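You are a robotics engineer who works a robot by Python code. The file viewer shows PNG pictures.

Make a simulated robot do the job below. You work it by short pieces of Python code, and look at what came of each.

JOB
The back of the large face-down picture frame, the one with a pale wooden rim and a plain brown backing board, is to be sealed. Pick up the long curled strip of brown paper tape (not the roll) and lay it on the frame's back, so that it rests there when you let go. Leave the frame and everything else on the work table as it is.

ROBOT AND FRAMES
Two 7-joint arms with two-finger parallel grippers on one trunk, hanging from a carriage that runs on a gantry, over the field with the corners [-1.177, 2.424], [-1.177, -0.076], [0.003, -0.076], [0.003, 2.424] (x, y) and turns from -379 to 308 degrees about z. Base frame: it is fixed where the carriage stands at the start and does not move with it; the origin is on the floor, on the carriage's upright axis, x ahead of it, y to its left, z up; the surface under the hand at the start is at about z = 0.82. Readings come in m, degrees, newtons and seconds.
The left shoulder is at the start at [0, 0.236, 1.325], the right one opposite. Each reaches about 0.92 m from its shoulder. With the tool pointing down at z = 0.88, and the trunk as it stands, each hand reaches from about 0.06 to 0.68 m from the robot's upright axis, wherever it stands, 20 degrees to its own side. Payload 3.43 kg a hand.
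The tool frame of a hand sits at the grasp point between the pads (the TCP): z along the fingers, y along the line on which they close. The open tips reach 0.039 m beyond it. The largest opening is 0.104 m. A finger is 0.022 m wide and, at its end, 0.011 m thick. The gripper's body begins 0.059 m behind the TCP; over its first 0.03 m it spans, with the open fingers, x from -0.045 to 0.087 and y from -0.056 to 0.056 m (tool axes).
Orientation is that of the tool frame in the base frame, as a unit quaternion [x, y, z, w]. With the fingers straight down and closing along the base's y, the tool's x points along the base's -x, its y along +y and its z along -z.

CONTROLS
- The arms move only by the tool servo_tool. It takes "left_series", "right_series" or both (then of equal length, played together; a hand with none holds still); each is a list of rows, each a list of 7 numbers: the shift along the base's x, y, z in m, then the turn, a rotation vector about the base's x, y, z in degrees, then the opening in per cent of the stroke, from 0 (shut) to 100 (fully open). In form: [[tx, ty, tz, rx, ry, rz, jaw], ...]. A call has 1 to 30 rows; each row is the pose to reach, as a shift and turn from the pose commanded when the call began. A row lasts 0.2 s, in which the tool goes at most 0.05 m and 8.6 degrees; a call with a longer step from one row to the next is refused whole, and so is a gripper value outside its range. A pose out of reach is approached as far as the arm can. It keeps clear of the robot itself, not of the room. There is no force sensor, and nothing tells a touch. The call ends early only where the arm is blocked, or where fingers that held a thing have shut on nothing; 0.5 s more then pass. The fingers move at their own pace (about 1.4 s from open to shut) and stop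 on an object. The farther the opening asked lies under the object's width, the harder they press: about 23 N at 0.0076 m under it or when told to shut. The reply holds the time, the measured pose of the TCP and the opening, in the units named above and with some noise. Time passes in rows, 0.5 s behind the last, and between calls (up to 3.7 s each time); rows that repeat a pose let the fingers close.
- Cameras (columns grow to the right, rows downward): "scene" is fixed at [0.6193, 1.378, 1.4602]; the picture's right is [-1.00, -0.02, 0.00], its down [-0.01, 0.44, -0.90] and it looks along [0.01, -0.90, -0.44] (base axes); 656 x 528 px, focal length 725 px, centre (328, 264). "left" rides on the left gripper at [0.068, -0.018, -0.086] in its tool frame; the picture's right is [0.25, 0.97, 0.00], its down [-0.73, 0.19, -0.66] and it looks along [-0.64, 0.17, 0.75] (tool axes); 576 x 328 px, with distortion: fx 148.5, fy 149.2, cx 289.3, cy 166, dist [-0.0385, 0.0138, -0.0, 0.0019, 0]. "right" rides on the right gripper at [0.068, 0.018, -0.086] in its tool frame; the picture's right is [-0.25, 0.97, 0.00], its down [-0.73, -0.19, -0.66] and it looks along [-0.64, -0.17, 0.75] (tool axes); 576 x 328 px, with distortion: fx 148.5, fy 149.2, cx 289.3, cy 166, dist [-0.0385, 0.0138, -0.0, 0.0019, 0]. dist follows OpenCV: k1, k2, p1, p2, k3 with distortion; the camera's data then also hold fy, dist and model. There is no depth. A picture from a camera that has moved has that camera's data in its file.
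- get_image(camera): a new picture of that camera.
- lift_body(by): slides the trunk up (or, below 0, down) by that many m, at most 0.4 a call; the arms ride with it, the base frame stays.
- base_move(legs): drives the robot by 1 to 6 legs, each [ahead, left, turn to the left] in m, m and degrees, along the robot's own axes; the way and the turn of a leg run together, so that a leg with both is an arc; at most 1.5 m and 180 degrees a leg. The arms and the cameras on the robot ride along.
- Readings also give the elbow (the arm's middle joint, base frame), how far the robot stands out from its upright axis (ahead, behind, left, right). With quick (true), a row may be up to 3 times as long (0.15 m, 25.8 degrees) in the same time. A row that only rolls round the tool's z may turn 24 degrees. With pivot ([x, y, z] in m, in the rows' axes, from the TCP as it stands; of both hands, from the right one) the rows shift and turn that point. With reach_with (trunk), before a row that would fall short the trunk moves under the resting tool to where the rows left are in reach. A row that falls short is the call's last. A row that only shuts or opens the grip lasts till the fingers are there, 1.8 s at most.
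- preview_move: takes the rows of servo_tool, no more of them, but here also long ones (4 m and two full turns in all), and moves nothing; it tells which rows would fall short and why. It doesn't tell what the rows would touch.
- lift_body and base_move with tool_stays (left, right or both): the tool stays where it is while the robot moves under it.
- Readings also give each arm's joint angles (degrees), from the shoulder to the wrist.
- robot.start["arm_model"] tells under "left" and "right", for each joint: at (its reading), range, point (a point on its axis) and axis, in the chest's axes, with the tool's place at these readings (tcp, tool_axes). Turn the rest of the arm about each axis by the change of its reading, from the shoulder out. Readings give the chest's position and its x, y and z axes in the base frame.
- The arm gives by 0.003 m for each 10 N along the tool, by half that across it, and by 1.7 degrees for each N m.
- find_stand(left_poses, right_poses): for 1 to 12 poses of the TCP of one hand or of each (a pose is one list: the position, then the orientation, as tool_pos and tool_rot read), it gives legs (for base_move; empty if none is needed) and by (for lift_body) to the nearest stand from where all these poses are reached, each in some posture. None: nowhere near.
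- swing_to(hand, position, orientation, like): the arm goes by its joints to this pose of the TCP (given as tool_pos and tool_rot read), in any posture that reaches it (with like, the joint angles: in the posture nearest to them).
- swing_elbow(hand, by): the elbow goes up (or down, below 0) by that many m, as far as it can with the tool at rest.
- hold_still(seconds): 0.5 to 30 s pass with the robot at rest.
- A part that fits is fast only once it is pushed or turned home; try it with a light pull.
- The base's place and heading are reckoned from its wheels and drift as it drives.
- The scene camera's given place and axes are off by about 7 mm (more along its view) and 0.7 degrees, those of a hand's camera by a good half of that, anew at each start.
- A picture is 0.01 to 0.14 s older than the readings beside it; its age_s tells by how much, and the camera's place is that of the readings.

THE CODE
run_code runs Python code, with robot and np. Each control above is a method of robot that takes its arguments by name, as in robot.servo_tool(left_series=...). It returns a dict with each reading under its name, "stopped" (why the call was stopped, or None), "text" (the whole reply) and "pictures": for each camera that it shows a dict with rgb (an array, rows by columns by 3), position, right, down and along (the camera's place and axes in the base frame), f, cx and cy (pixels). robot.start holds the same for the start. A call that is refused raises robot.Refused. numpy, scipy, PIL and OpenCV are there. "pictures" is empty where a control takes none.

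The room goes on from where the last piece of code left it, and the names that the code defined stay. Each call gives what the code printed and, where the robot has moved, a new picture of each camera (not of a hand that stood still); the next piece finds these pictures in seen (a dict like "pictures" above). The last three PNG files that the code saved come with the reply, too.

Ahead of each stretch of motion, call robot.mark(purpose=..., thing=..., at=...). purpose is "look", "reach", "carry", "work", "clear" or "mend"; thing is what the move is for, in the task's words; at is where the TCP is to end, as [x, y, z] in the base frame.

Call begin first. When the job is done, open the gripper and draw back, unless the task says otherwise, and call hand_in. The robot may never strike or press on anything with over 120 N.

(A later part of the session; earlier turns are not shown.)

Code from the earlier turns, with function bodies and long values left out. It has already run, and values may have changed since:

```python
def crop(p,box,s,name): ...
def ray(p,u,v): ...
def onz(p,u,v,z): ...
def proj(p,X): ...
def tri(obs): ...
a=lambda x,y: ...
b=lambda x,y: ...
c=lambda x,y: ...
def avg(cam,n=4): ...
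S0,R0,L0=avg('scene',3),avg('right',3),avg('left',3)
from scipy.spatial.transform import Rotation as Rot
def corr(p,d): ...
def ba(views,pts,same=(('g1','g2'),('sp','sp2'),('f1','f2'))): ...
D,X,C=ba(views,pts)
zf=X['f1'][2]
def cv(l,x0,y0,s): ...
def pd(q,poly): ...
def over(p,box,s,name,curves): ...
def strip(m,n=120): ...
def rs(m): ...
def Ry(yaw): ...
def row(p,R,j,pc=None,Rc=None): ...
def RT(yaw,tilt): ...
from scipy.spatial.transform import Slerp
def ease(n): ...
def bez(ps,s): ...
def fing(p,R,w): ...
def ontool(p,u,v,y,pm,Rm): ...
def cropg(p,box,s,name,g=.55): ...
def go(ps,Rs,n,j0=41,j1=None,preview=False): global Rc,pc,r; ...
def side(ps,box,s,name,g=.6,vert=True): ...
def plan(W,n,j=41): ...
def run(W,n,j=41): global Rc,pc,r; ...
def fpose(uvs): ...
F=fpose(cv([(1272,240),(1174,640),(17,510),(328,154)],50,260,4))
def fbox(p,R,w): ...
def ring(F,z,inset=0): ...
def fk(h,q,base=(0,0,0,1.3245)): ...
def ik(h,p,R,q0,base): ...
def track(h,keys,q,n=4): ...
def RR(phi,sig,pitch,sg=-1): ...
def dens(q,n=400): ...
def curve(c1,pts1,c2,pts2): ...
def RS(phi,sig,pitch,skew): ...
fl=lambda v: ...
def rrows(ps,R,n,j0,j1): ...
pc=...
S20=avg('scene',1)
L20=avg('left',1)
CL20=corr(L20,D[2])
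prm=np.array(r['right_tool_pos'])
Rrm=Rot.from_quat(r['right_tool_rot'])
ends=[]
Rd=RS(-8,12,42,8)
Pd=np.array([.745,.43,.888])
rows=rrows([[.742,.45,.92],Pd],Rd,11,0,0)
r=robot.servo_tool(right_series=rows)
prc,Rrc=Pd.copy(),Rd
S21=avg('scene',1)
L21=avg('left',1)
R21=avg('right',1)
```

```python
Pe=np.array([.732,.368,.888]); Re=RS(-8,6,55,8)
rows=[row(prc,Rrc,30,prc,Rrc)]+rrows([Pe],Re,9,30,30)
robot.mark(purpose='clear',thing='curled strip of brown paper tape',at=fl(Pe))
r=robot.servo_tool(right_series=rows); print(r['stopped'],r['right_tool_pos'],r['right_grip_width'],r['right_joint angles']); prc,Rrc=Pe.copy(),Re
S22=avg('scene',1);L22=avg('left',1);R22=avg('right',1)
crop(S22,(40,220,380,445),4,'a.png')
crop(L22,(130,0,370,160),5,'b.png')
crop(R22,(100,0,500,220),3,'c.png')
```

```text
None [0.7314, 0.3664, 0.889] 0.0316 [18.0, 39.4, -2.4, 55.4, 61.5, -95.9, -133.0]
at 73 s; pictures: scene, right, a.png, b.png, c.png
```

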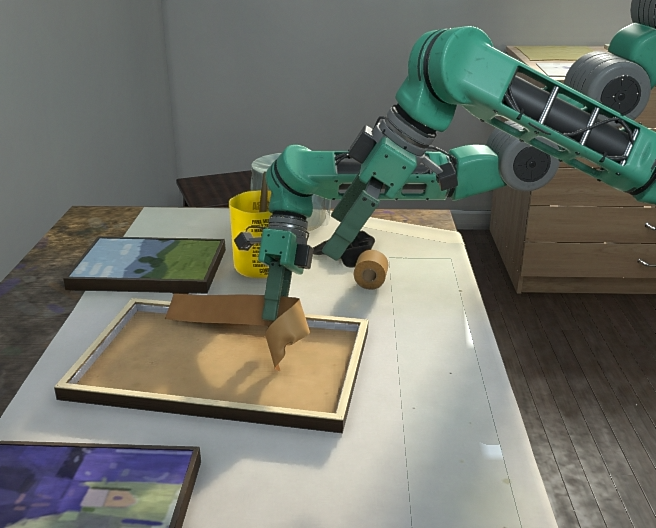

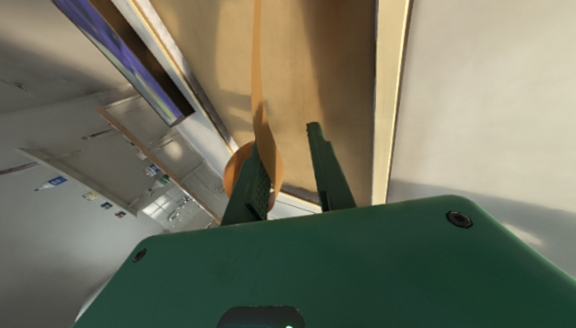

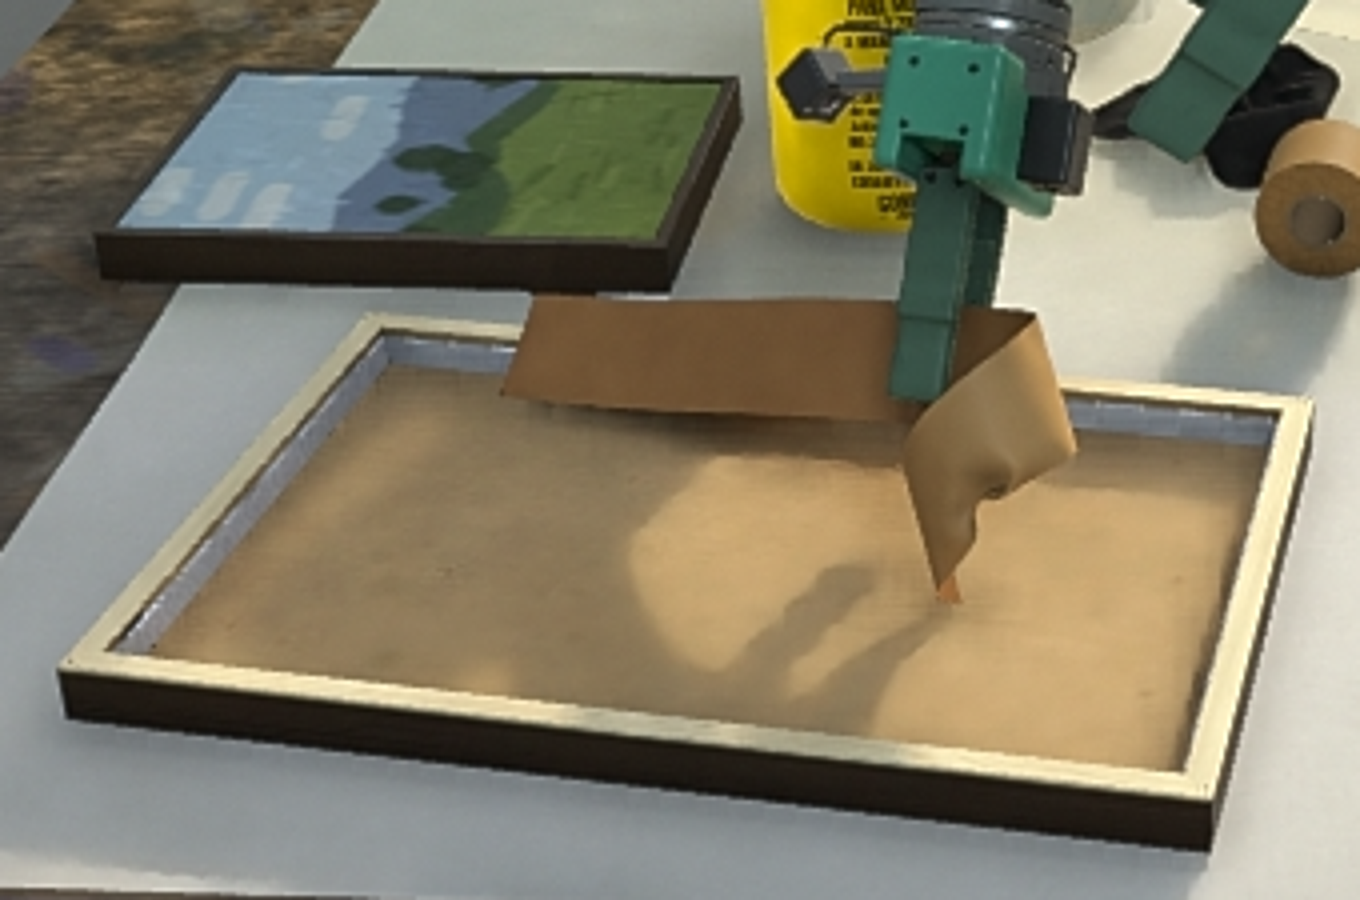

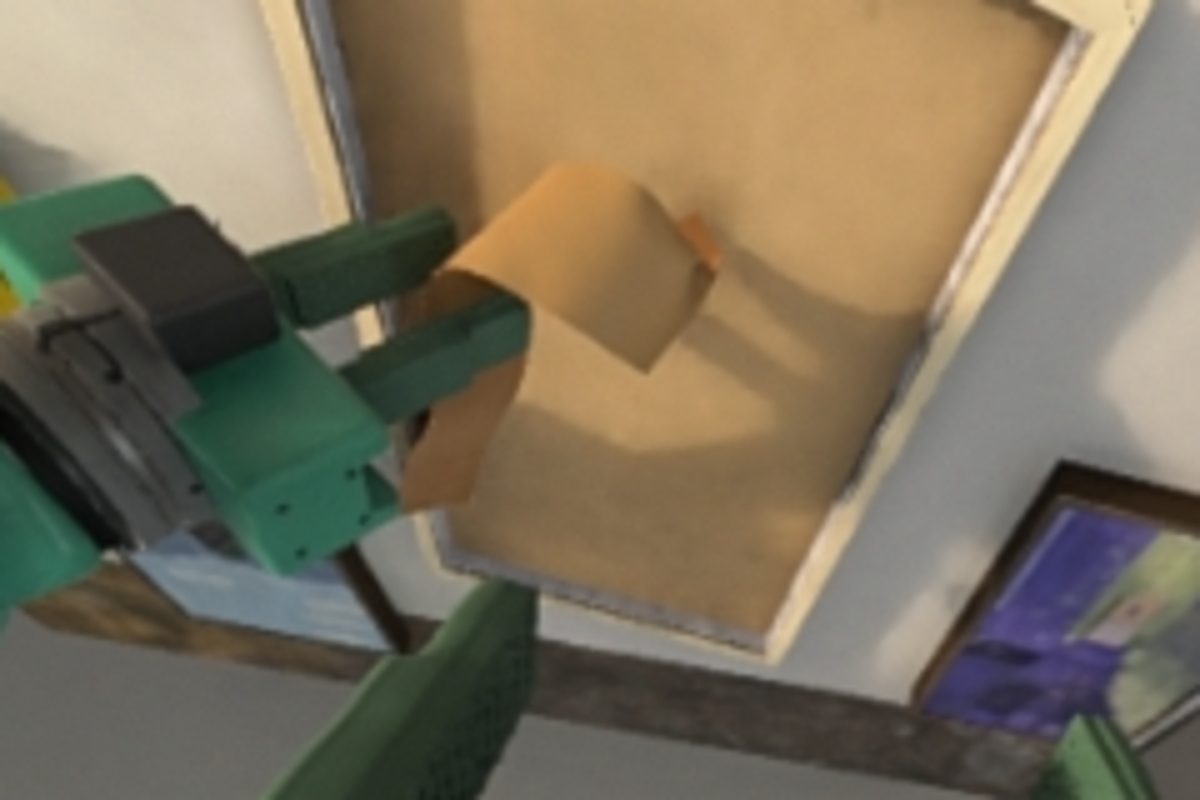

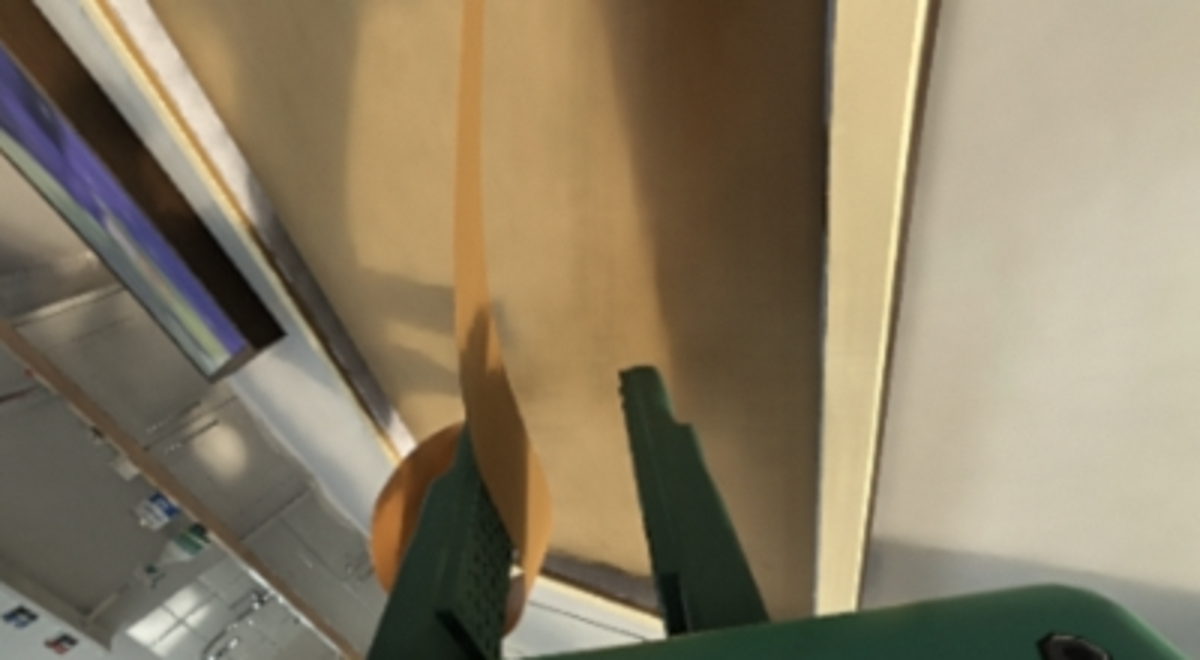

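```python
S23=avg('scene',2);L23=avg('left',2);R23=avg('right',3)
prm=np.array(r['right_tool_pos']);Rrm=Rot.from_quat(r['right_tool_rot'])
CR23=corr(R23,D[1]);CL23=corr(L23,D[2])
for n,uv,y in [('A',(895,301),-.012),('A',(970,309),-.012),('A',(800,298),-.014),('B',(900,421),-.015),('B',(800,419),-.015),('tip',(892,397),-.0268),('tip',(938,401),-.0268)]:
    print(n,ontool(C['S'],40+uv[0]/4,220+uv[1]/4,y,prm,Rrm)[0])
cropg(R23,(205,90,345,225),8,'a.png',.7)
over(corr(S23,D[0]),(225,265,325,375),9,'b.png',fbox(prm,Rrm,.0316))
over(CL23,(170,20,290,115),10,'c.png',fbox(prm,Rrm,.0316))
```

```text
A [ 0.0222 -0.012  -0.0086]
A [-0.009  -0.012  -0.0094]
A [ 0.061  -0.014  -0.0046]
B [ 0.0112 -0.015   0.0384]
B [ 0.0523 -0.015   0.0433]
tip [ 0.0124 -0.0268  0.03  ]
tip [-0.0063 -0.0268  0.029 ]
at 73 s; pictures: a.png, b.png, c.png
```

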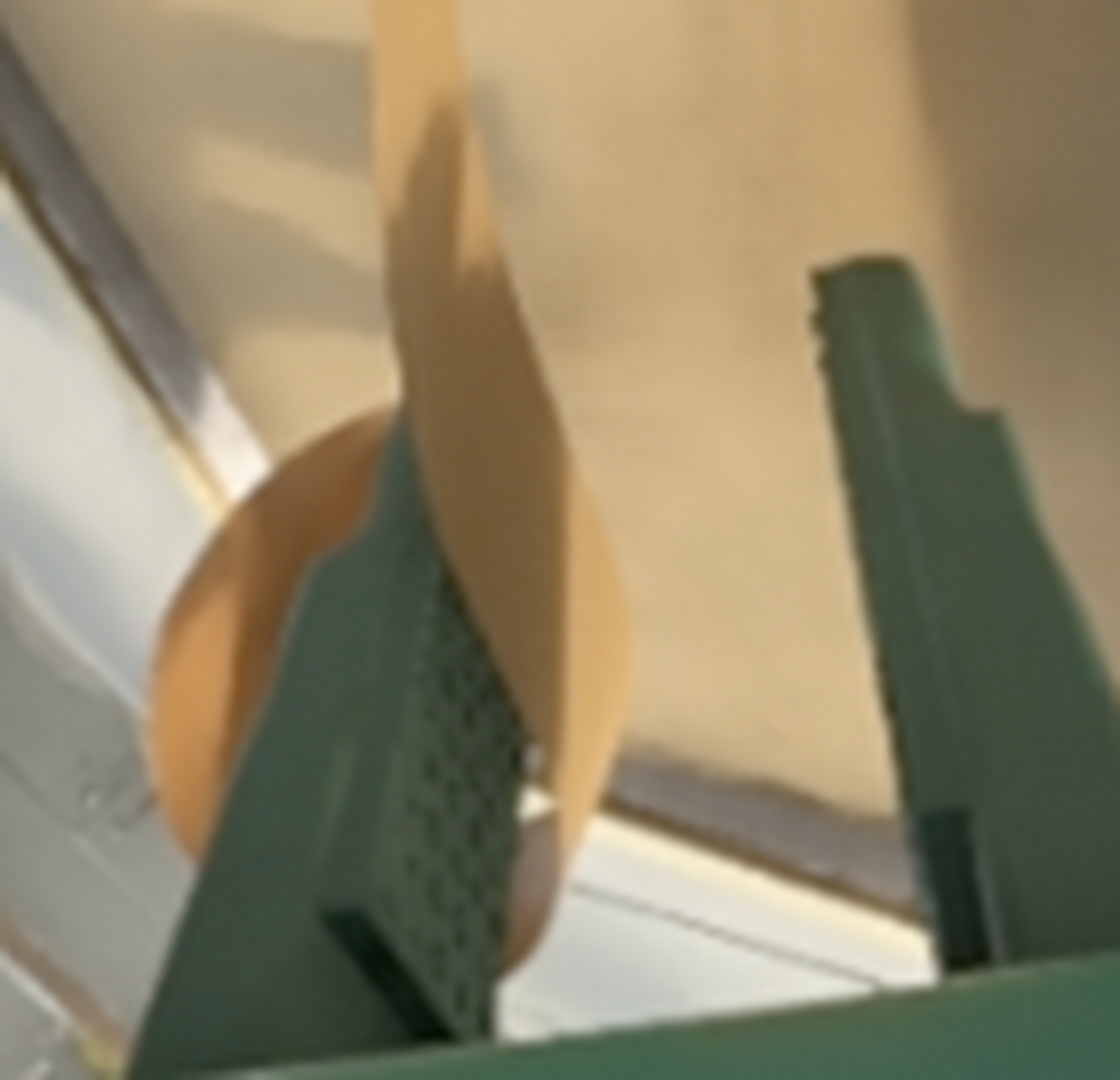

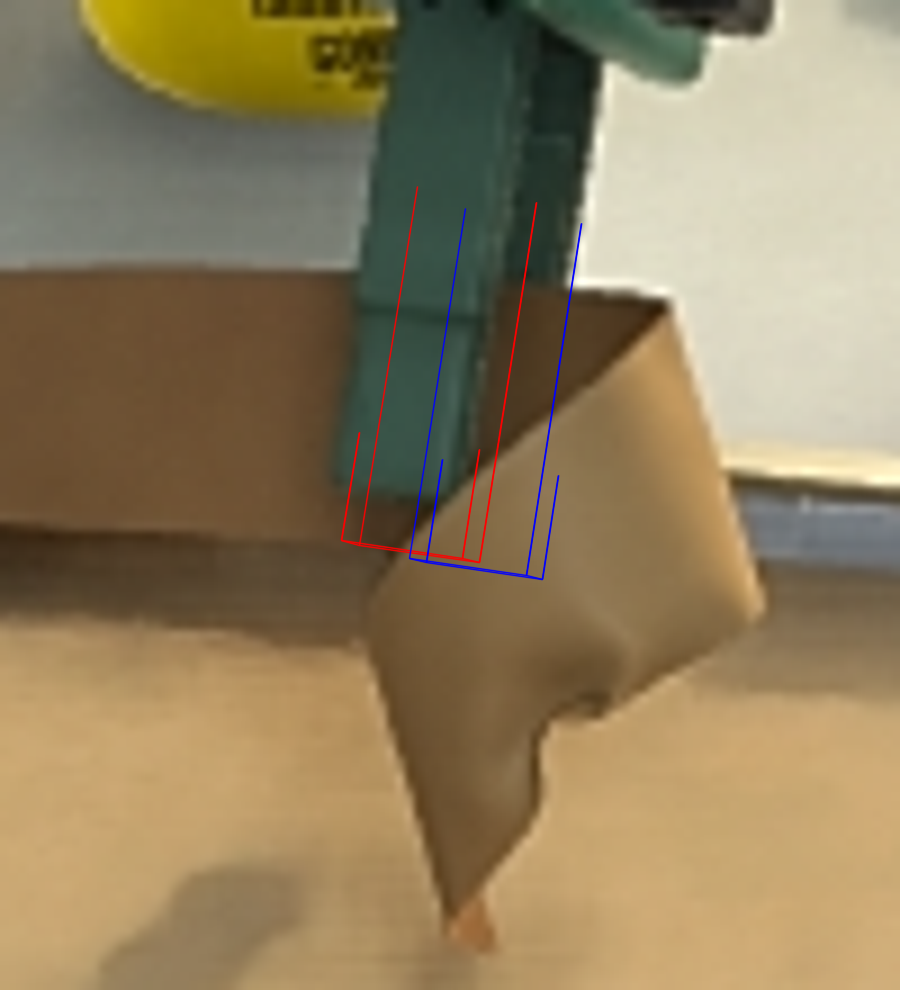

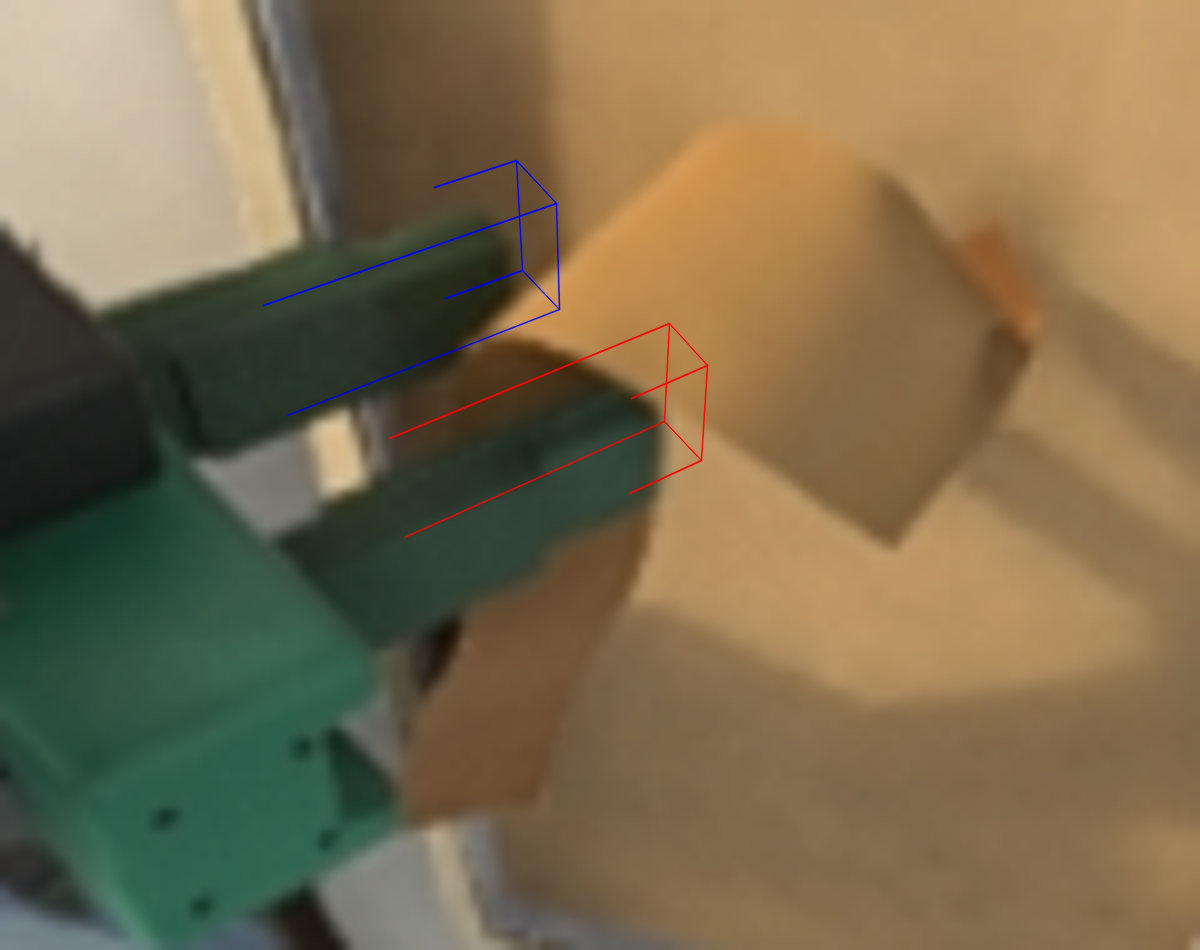

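```python
pm=np.array(r['left_tool_pos']);Rm=Rot.from_quat(r['left_tool_rot'])
over(corr(S23,D[0]),(240,190,390,335),7,'a.png',fbox(pm,Rm,.1033)+fbox(prm,Rrm,.0316))
over(CL23,(150,0,380,200),5,'b.png',fbox(pm,Rm,.1033)+[ring(F,zf)[15:78],fbox(prm,Rrm,.0316)[0]])
st=robot.start
over(corr(S0,D[0]),(395,50,545,250),5,'c.png',fbox(st['left_tool_pos'],Rot.from_quat(st['left_tool_rot']),.104)+fbox(st['right_tool_pos'],Rot.from_quat(st['right_tool_rot']),.104))
```

```text
at 73 s; pictures: a.png, b.png, c.png
```

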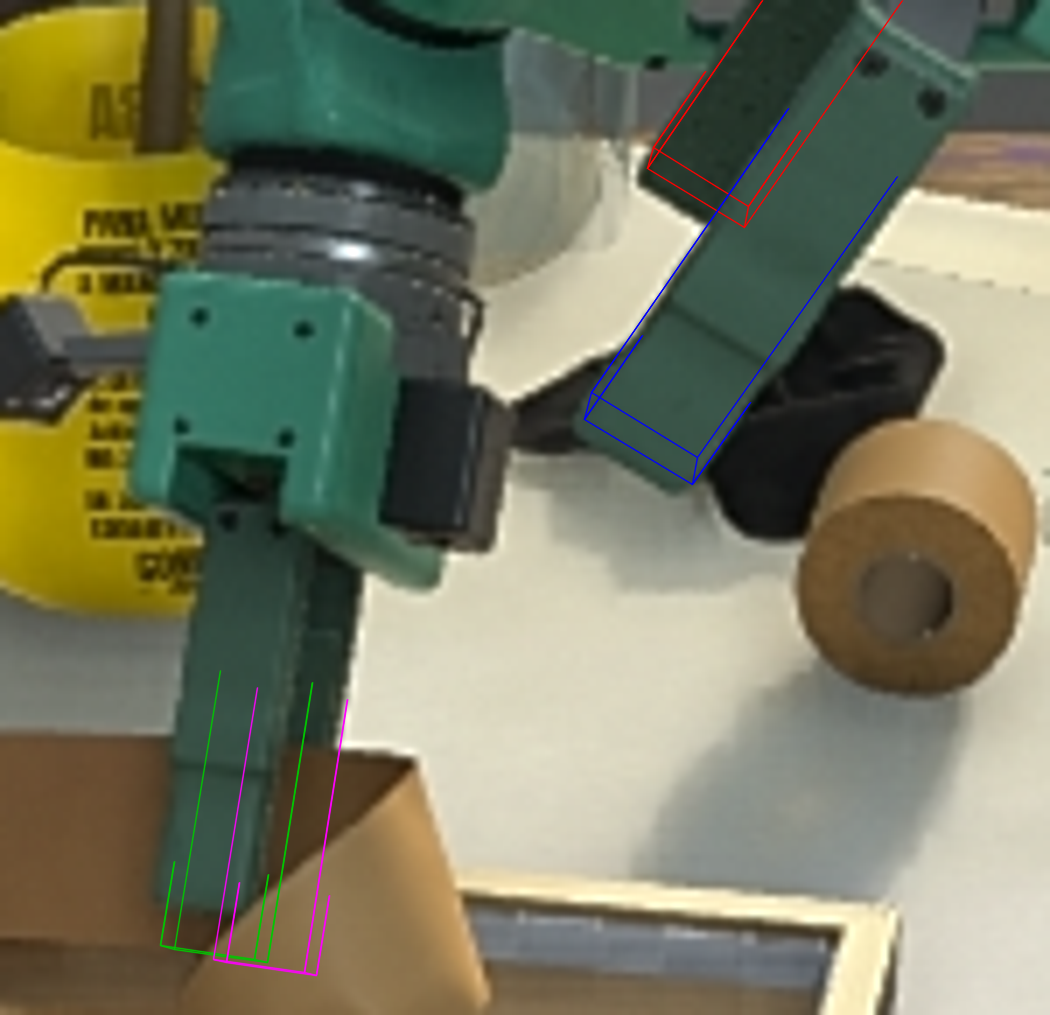

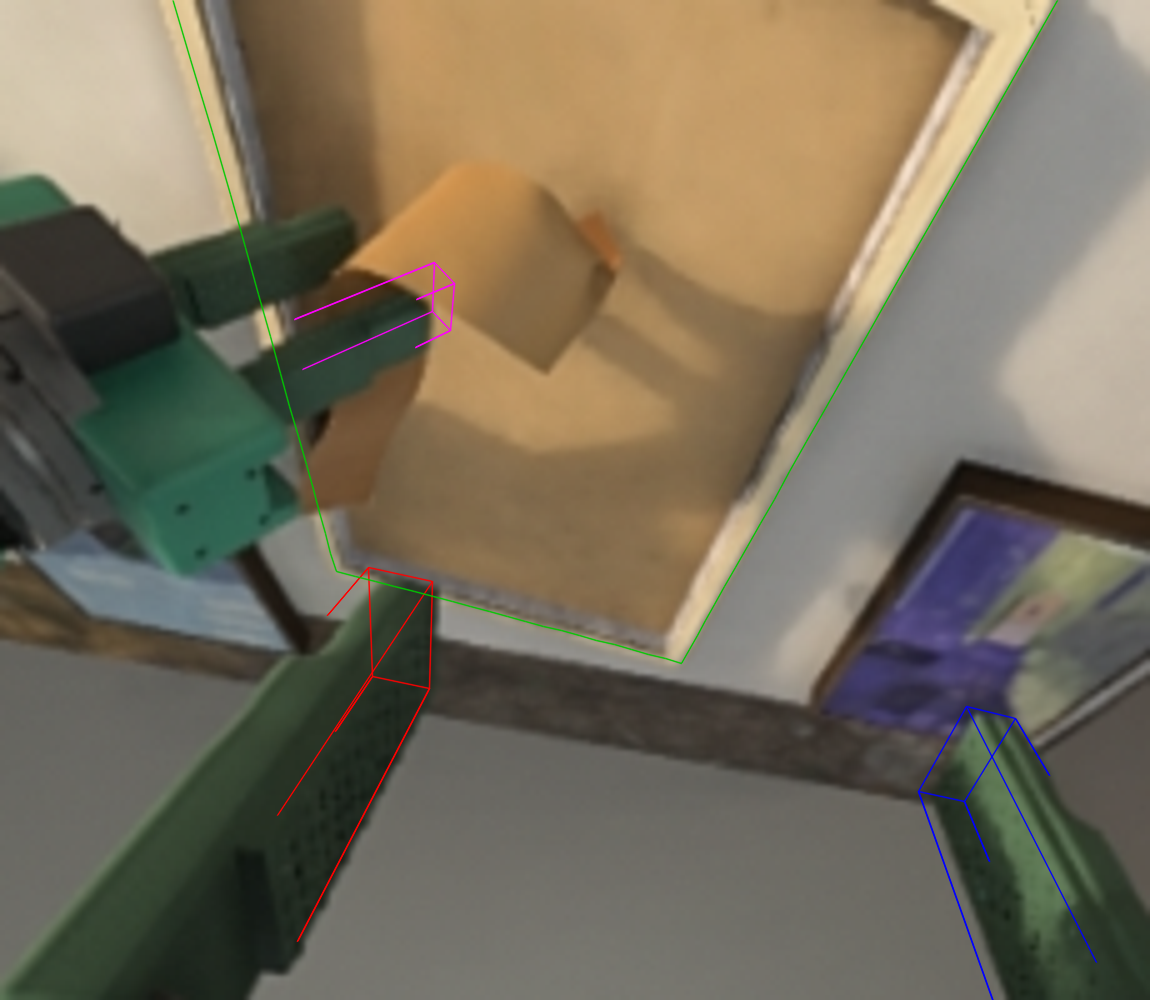

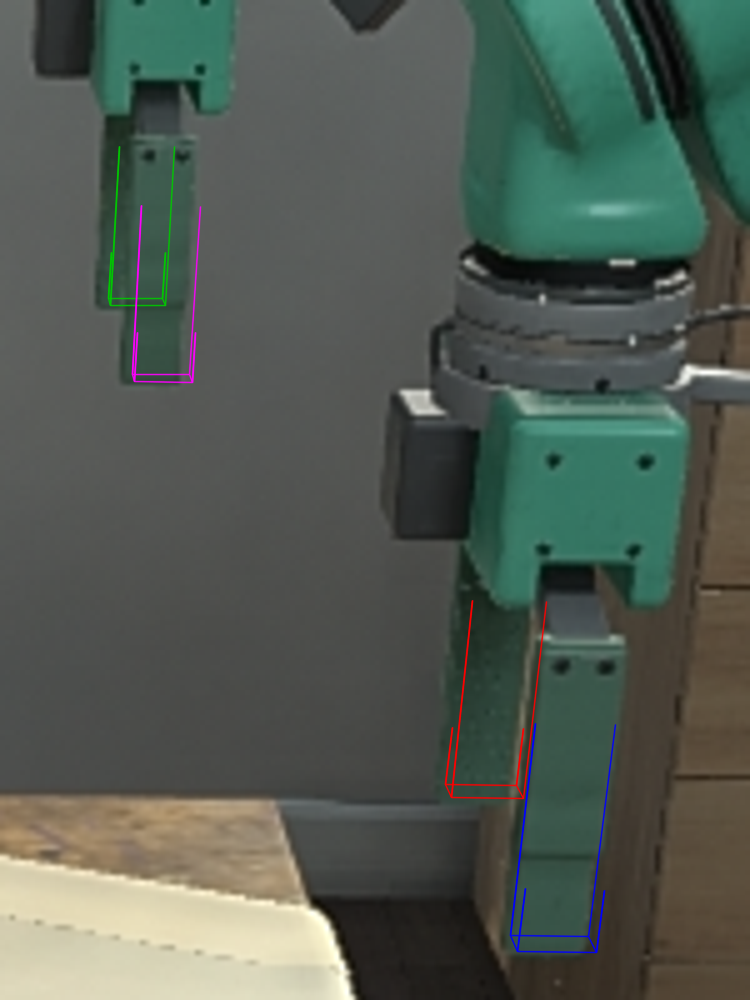

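```python
b1=(-.001,.3803,25.7,1.3201)
ql=np.array(r['left_joint angles']);qr=np.array(r['right_joint angles'])
flipx=Rot.from_euler('x',180,degrees=True)
for phi,Ph in [(20,np.array([.585,.41,1.04])),(12,np.array([.56,.41,1.05]))]:
    Rh=RS(phi,0,3,8)
    track('right',[(prc,Rrc,b1),(Ph,Rh,b1),([.77,.43,.99],RS(-8,0,15,8),b1)],qr,2)
    RLh=RR(phi,20,3,1)*flipx*Rot.from_euler('y',3,degrees=True); PLh=Ph+Rh.apply([.05,-.005,.015])
    PLw=PLh-.13*RLh.apply([0,0,1]); print(PLh,PLw,RLh.as_matrix())
    best=min([ik('left',PLw,RLh,np.array([-20,10,40,60,a,-80,c_]),b1) for a in (0,80) for c_ in (-90,90)],key=lambda t:t[1]+np.abs(t[0][4:]).max()*.01); print(best)
    track('left',[(PLw,RLh,b1),(PLh,RLh,b1)],best[0],2)
```

```text
right [  22.   20.    3.   76.  131. -122. -130.] err 0.0 elbow [0.25 0.18 1.03] wrist [0.63 0.2  1.05]
right [  20.   43.   -5.   50.   98.  -80. -156.] err 0.0 elbow [0.34 0.19 1.1 ] wrist [0.71 0.23 1.05]
[0.6307 0.4353 1.0446] [0.5782 0.5541 1.0405] [[ 0.8631  0.3031  0.4041]
 [ 0.3697  0.166  -0.9142]
 [-0.3441  0.9384  0.0312]]
(array([ -10.8847,   38.0832,    9.6694,   36.0519, -116.8701,   97.3878,
        -16.0477]), np.float64(0.12174002830125641))
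left [ -22.   65.  -12.   19. -106.   84.  -23.] err 0.5 elbow [0.2  0.61 1.19] wrist [0.54 0.63 1.04]
right [  22.    9.    5.   90.  123. -111. -131.] err 0.0 elbow [0.2  0.17 1.01] wrist [0.57 0.2  1.06]
right [  20.   43.   -5.   50.   98.  -80. -156.] err 0.0 elbow [0.34 0.19 1.1 ] wrist [0.71 0.23 1.05]
[0.6088 0.4287 1.0546] [0.5733 0.5537 1.0505] [[ 0.9061  0.3232  0.2729]
 [ 0.246   0.1222 -0.9615]
 [-0.3441  0.9384  0.0312]]
(array([ -10.5752,   51.0373,    0.5799,   28.2104, -123.0521,  108.7938,
        -24.9736]), np.float64(0.19079601601923404))
left [ -22.   67.  -13.   19. -113.   94.  -25.] err 1.4 elbow [0.2  0.61 1.19] wrist [0.55 0.63 1.05]
at 73 s; pictures: none, as the robot has not moved
```

```python
phi=20;Ph=np.array([.55,.42,1.07]);Rh=RS(phi,0,3,8)
track('right',[(prc,Rrc,b1),(Ph,Rh,b1)],qr,2)
RLh=RR(phi,20,3,1)*flipx*Rot.from_euler('y',3,degrees=True); PLh=Ph+Rh.apply([.05,-.005,.015])
PLw=PLh-.13*RLh.apply([0,0,1]); print(PLh,PLw,ql)
cands=[ik('left',PLw,RLh,np.array(q0),b1) for q0 in ([-10,30,20,40,-115,97,-16],[-10,30,20,40,120,-97,-130])]
for q_,e in cands: print(q_,e); track('left',[(PLw,RLh,b1),(PLh,RLh,b1)],q_,2)
```

```text
right [  21.   12.    6.   86.  130. -121. -125.] err 0.0 elbow [0.22 0.18 1.02] wrist [0.59 0.21 1.08]
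[0.5957 0.4453 1.0746] [0.5432 0.5641 1.0705] [-31.1  32.2  40.4  42.6 148.2 100.4 150.3]
[  -9.0543   22.9785   23.7438   45.3615 -119.0391   99.4975   -8.5605] 0.0052720628250032715
left [ -21.   33.   19.   37. -112.   84.   -6.] err 0.0 elbow [0.13 0.61 1.11] wrist [0.51 0.64 1.07]
[  -9.0514   23.1981   23.0907   45.909   122.0899  -99.495  -127.2998] 0.0029392736205879517
left [ -21.   33.   18.   38.  116.  -84. -137.] err 0.0 elbow [0.13 0.61 1.11] wrist [0.51 0.64 1.07]
at 73 s; pictures: none, as the robot has not moved
```

```python
robot.mark(purpose='mend',thing='curled strip of brown paper tape',at=fl(PLh))
r=robot.swing_to(hand='left',position=fl(PLw),orientation=fl(RLh.as_quat()),like=fl(cands[1][0])); print(r['stopped']);print(r['text'])
pc,Rc=PLw.copy(),RLh
rows=rrows([[.72,.40,1.02],Ph],Rh,16,30,30)
print(robot.preview_move(right_series=rows)['text'])
print(robot.preview_move(right_series=[rows[-1],rows[-1],row(Ph+Rh.apply([0,0,.02]),Rh,30,prc,Rrc)],left_series=[[0]*6+[40],row(PLh,RLh,30,pc,Rc),row(PLh,RLh,0,pc,Rc)])['text'])
```

```text
None
t: 79.1
left_tool_pos: [0.5428, 0.5628, 1.0705]
left_tool_rot: [0.646, 0.261, 0.023, 0.717]
left_grip_width: 0.1033
left_joint angles: [-9.0, 24.1, 20.3, 48.6, 121.8, -99.5, -126.5]
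left_elbow: [0.0911, 0.6491, 1.0824]
right_tool_pos: [0.7318, 0.3667, 0.8888]
right_tool_rot: [0.949, -0.104, 0.038, -0.296]
right_grip_width: 0.0316
right_joint angles: [18.0, 38.6, -0.6, 54.2, 61.6, -95.8, -133.0]
right_elbow: [0.3291, 0.195, 1.0882]
trunk travel left (down, up): [-0.333, 0.307]
robot x, y, heading: [-0.0014, 0.3815, 25.5]
stands out: [0.687, 0.096, 0.317, 0.48]
chest position: [-0.0013, 0.3797, 1.318]
chest axes: [[0.901, 0.4338, 0.0002], [-0.4338, 0.901, 0.0], [-0.0002, 0.0, 1.0]]
every row is in reach
every row is in reach
at 79 s; pictures: scene, left
```

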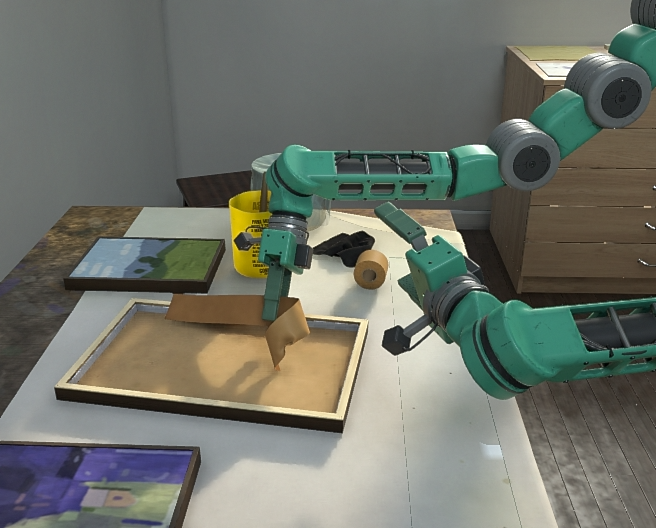

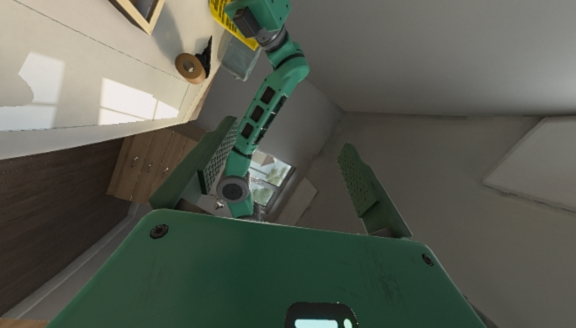

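```python
robot.mark(purpose='mend',thing='curled strip of brown paper tape',at=fl(Ph))
r=robot.servo_tool(right_series=rows,left_series=[[0]*6+[float(100-60*s)] for s in ease(16)]); print(r['stopped']);print(r['text']); prc,Rrc=Ph.copy(),Rh
S24=avg('scene',1);L24=avg('left',1);R24=avg('right',1)
crop(S24,(240,140,480,360),4,'a.png')
crop(L24,(130,0,430,220),4,'b.png')
crop(R24,(130,0,430,220),4,'c.png')
```

```text
None
t: 82.8
left_tool_pos: [0.5428, 0.5631, 1.0703]
left_tool_rot: [0.646, 0.26, 0.023, 0.717]
left_grip_width: 0.0414
left_joint angles: [-8.9, 24.5, 20.1, 48.2, 122.0, -99.9, -126.5]
left_elbow: [0.0959, 0.654, 1.0834]
right_tool_pos: [0.5507, 0.4198, 1.0696]
right_tool_rot: [0.721, 0.077, -0.069, -0.686]
right_grip_width: 0.0316
right_joint angles: [20.7, 9.7, 11.6, 83.3, 130.0, -120.3, -125.0]
right_elbow: [0.223, 0.1767, 1.0226]
left joints allow a turn about the tool's z of: [40.0, -310.0]
right joints allow a turn about the tool's z of: [300.0, -40.0]
trunk travel left (down, up): [-0.333, 0.307]
robot x, y, heading: [-0.0014, 0.3815, 25.5]
stands out: [0.658, 0.094, 0.317, 0.469]
chest position: [-0.0015, 0.3796, 1.3179]
chest axes: [[0.901, 0.4338, 0.0], [-0.4338, 0.901, 0.0], [0.0, 0.0, 1.0]]
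at 83 s; pictures: scene, right, left, a.png, b.png, c.png
```

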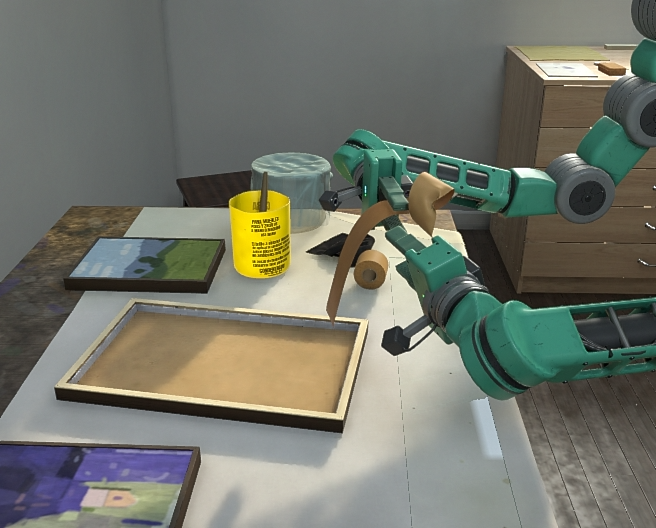

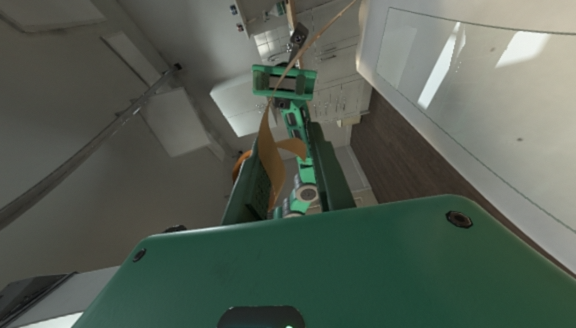

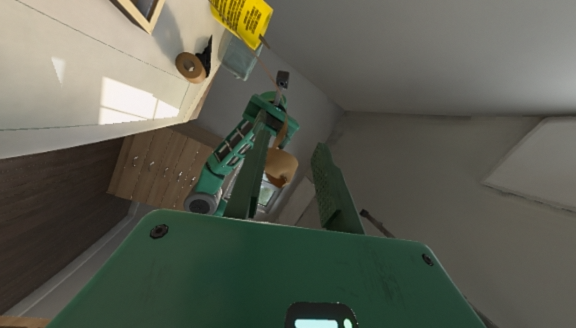

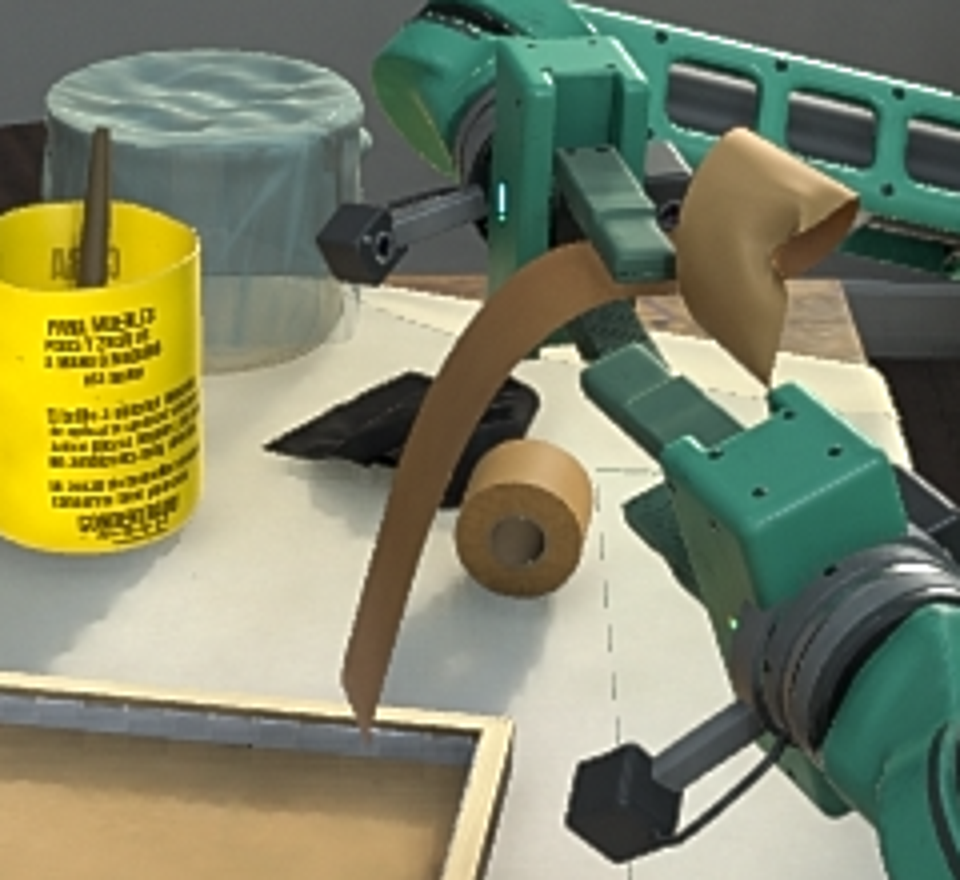

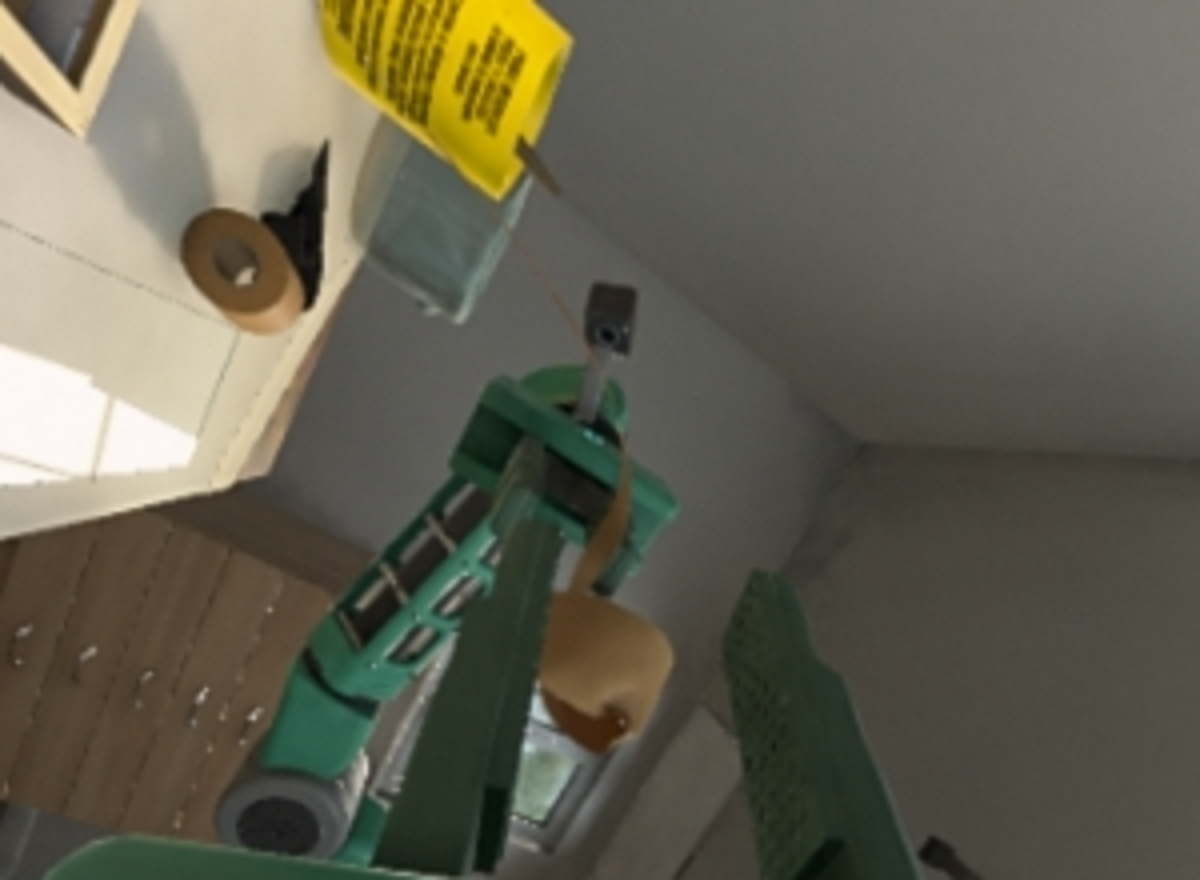

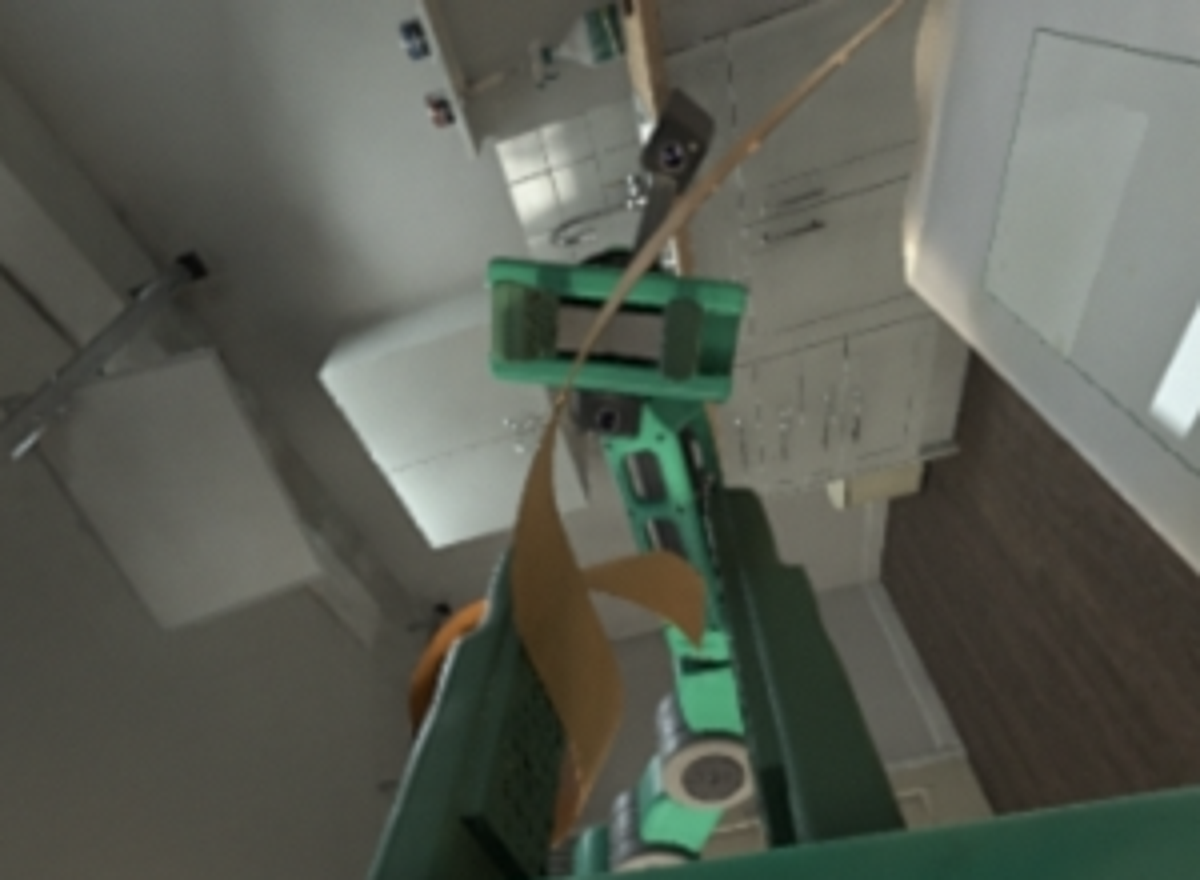

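```python
prm=np.array(r['right_tool_pos']);Rrm=Rot.from_quat(r['right_tool_rot'])
CL24=corr(L24,D[2]);CR24=corr(R24,D[1])
def edge(p,uv,z0,off=np.zeros(3)):
    o,d=ray(p,*uv);o=Rrm.inv().apply(o-off-prm);d=Rrm.inv().apply(d);n=np.array([-.11,0,1]); return o+d*(z0-o@n)/(d@n)
off=np.array([.003,0,-.001])
for uv in cv([(585,240),(540,257),(500,292),(460,340)],240,140,4): print('A',edge(C['S'],uv,-.011,off))
for uv in cv([(640,295),(590,310),(550,337),(510,375),(480,420)],240,140,4): print('B',edge(C['S'],uv,.0375,off))
for uv in cv([(513,570),(530,470),(556,405),(600,315),(680,195)],130,0,4): print('A r',edge(CR24,uv,-.011))
for uv in cv([(570,540),(552,470),(562,405),(610,318),(690,215)],130,0,4): print('B r',edge(CR24,uv,.0375))
for uv in cv([(592,590),(625,530),(632,470),(612,400),(580,335)],130,0,4): print('B l',edge(CL24,uv,.0375))
```

```text
A [ 0.012  -0.0169 -0.0097]
A [ 0.0286 -0.0122 -0.0079]
A [ 0.043  -0.0003 -0.0063]
A [ 0.0572  0.0169 -0.0047]
B [ 0.0046 -0.017   0.038 ]
B [ 0.0224 -0.0135  0.04  ]
B [ 0.0363 -0.005   0.0415]
B [0.0501 0.0077 0.043 ]
B [0.0602 0.0236 0.0441]
A r [ 0.021  -0.0136 -0.0087]
A r [ 0.0351 -0.0054 -0.0071]
A r [ 0.0424  0.0011 -0.0063]
A r [ 0.0511  0.0099 -0.0054]
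A r [ 0.0602  0.0221 -0.0044]
B r [-0.0002 -0.0153  0.0375]
B r [ 0.0167 -0.014   0.0393]
B r [ 0.0291 -0.0074  0.0407]
B r [0.042  0.0069 0.0421]
B r [0.054  0.0254 0.0434]
B l [-0.0092 -0.0193  0.0365]
B l [ 0.0172 -0.0165  0.0394]
B l [ 0.036  -0.0068  0.0415]
B l [0.0506 0.0107 0.0431]
B l [0.0605 0.0283 0.0442]
at 83 s; pictures: none, as the robot has not moved
```

```python
zL=np.array([.11,0,-1]);zL/=np.linalg.norm(zL); tL=np.array([-zL[2],0,zL[0]]); sg=np.radians(40)
xL=np.cos(sg)*tL+np.sin(sg)*np.array([0,1,0])
RLp=Rrm*Rot.from_matrix(np.stack([xL,np.cross(zL,xL),zL],1)); PLp=prm+Rrm.apply(np.array([.050,.0085,.0188])+.005*zL)
print(PLp,RLp.inv().apply(pc-PLp))
def lrows(ps,R,n,j0,j1,k=1):
    sl=Slerp([0,1],Rot.concatenate([Rc,R]))
    return [row(bez([pc]+ps,s),sl(min(1,k*s)),j0+(j1-j0)*min(1,k*s),pc,Rc) for s in ease(n)]
zz=RLp.apply([0,0,1])
rows=lrows([PLp-.10*zz,PLp-.06*zz,PLp],RLp,11,40,25,2)
t=robot.preview_move(left_series=rows)['text'];print(t)
if 'every row' in t:
    robot.mark(purpose='mend',thing='curled strip of brown paper tape',at=fl(PLp))
    r=robot.servo_tool(left_series=rows); print(r['stopped']);print(r['text'][:420]); pc,Rc=PLp.copy(),RLp
    S25=avg('scene',1);L25=avg('left',1);R25=avg('right',1)
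    crop(S25,(310,160,460,290),7,'a.png')
    crop(L25,(130,0,430,220),4,'b.png')
    crop(R25,(130,0,430,220),4,'c.png')
```

```text
[0.5975 0.4433 1.0607] [-0.0213  0.0036 -0.1311]
every row is in reach
None
t: 85.8
left_tool_pos: [0.598, 0.4434, 1.0592]
left_tool_rot: [0.602, 0.334, -0.138, 0.712]
left_grip_width: 0.0275
left_joint angles: [-20.7, 46.3, 7.7, 27.4, 122.6, -92.6, -122.1]
left_elbow: [0.1657, 0.6143, 1.1426]
right_tool_pos: [0.5509, 0.4198, 1.0697]
right_tool_rot: [0.721, 0.078, -0.068, -0.686]
right_grip_width: 0.0316
right_joint angles: [20.7, 9.8, 11.6, 83.3, 130.0, -120.3, -125.0]
right_elbow: [0.223,
at 86 s; pictures: scene, left, a.png, b.png, c.png
```

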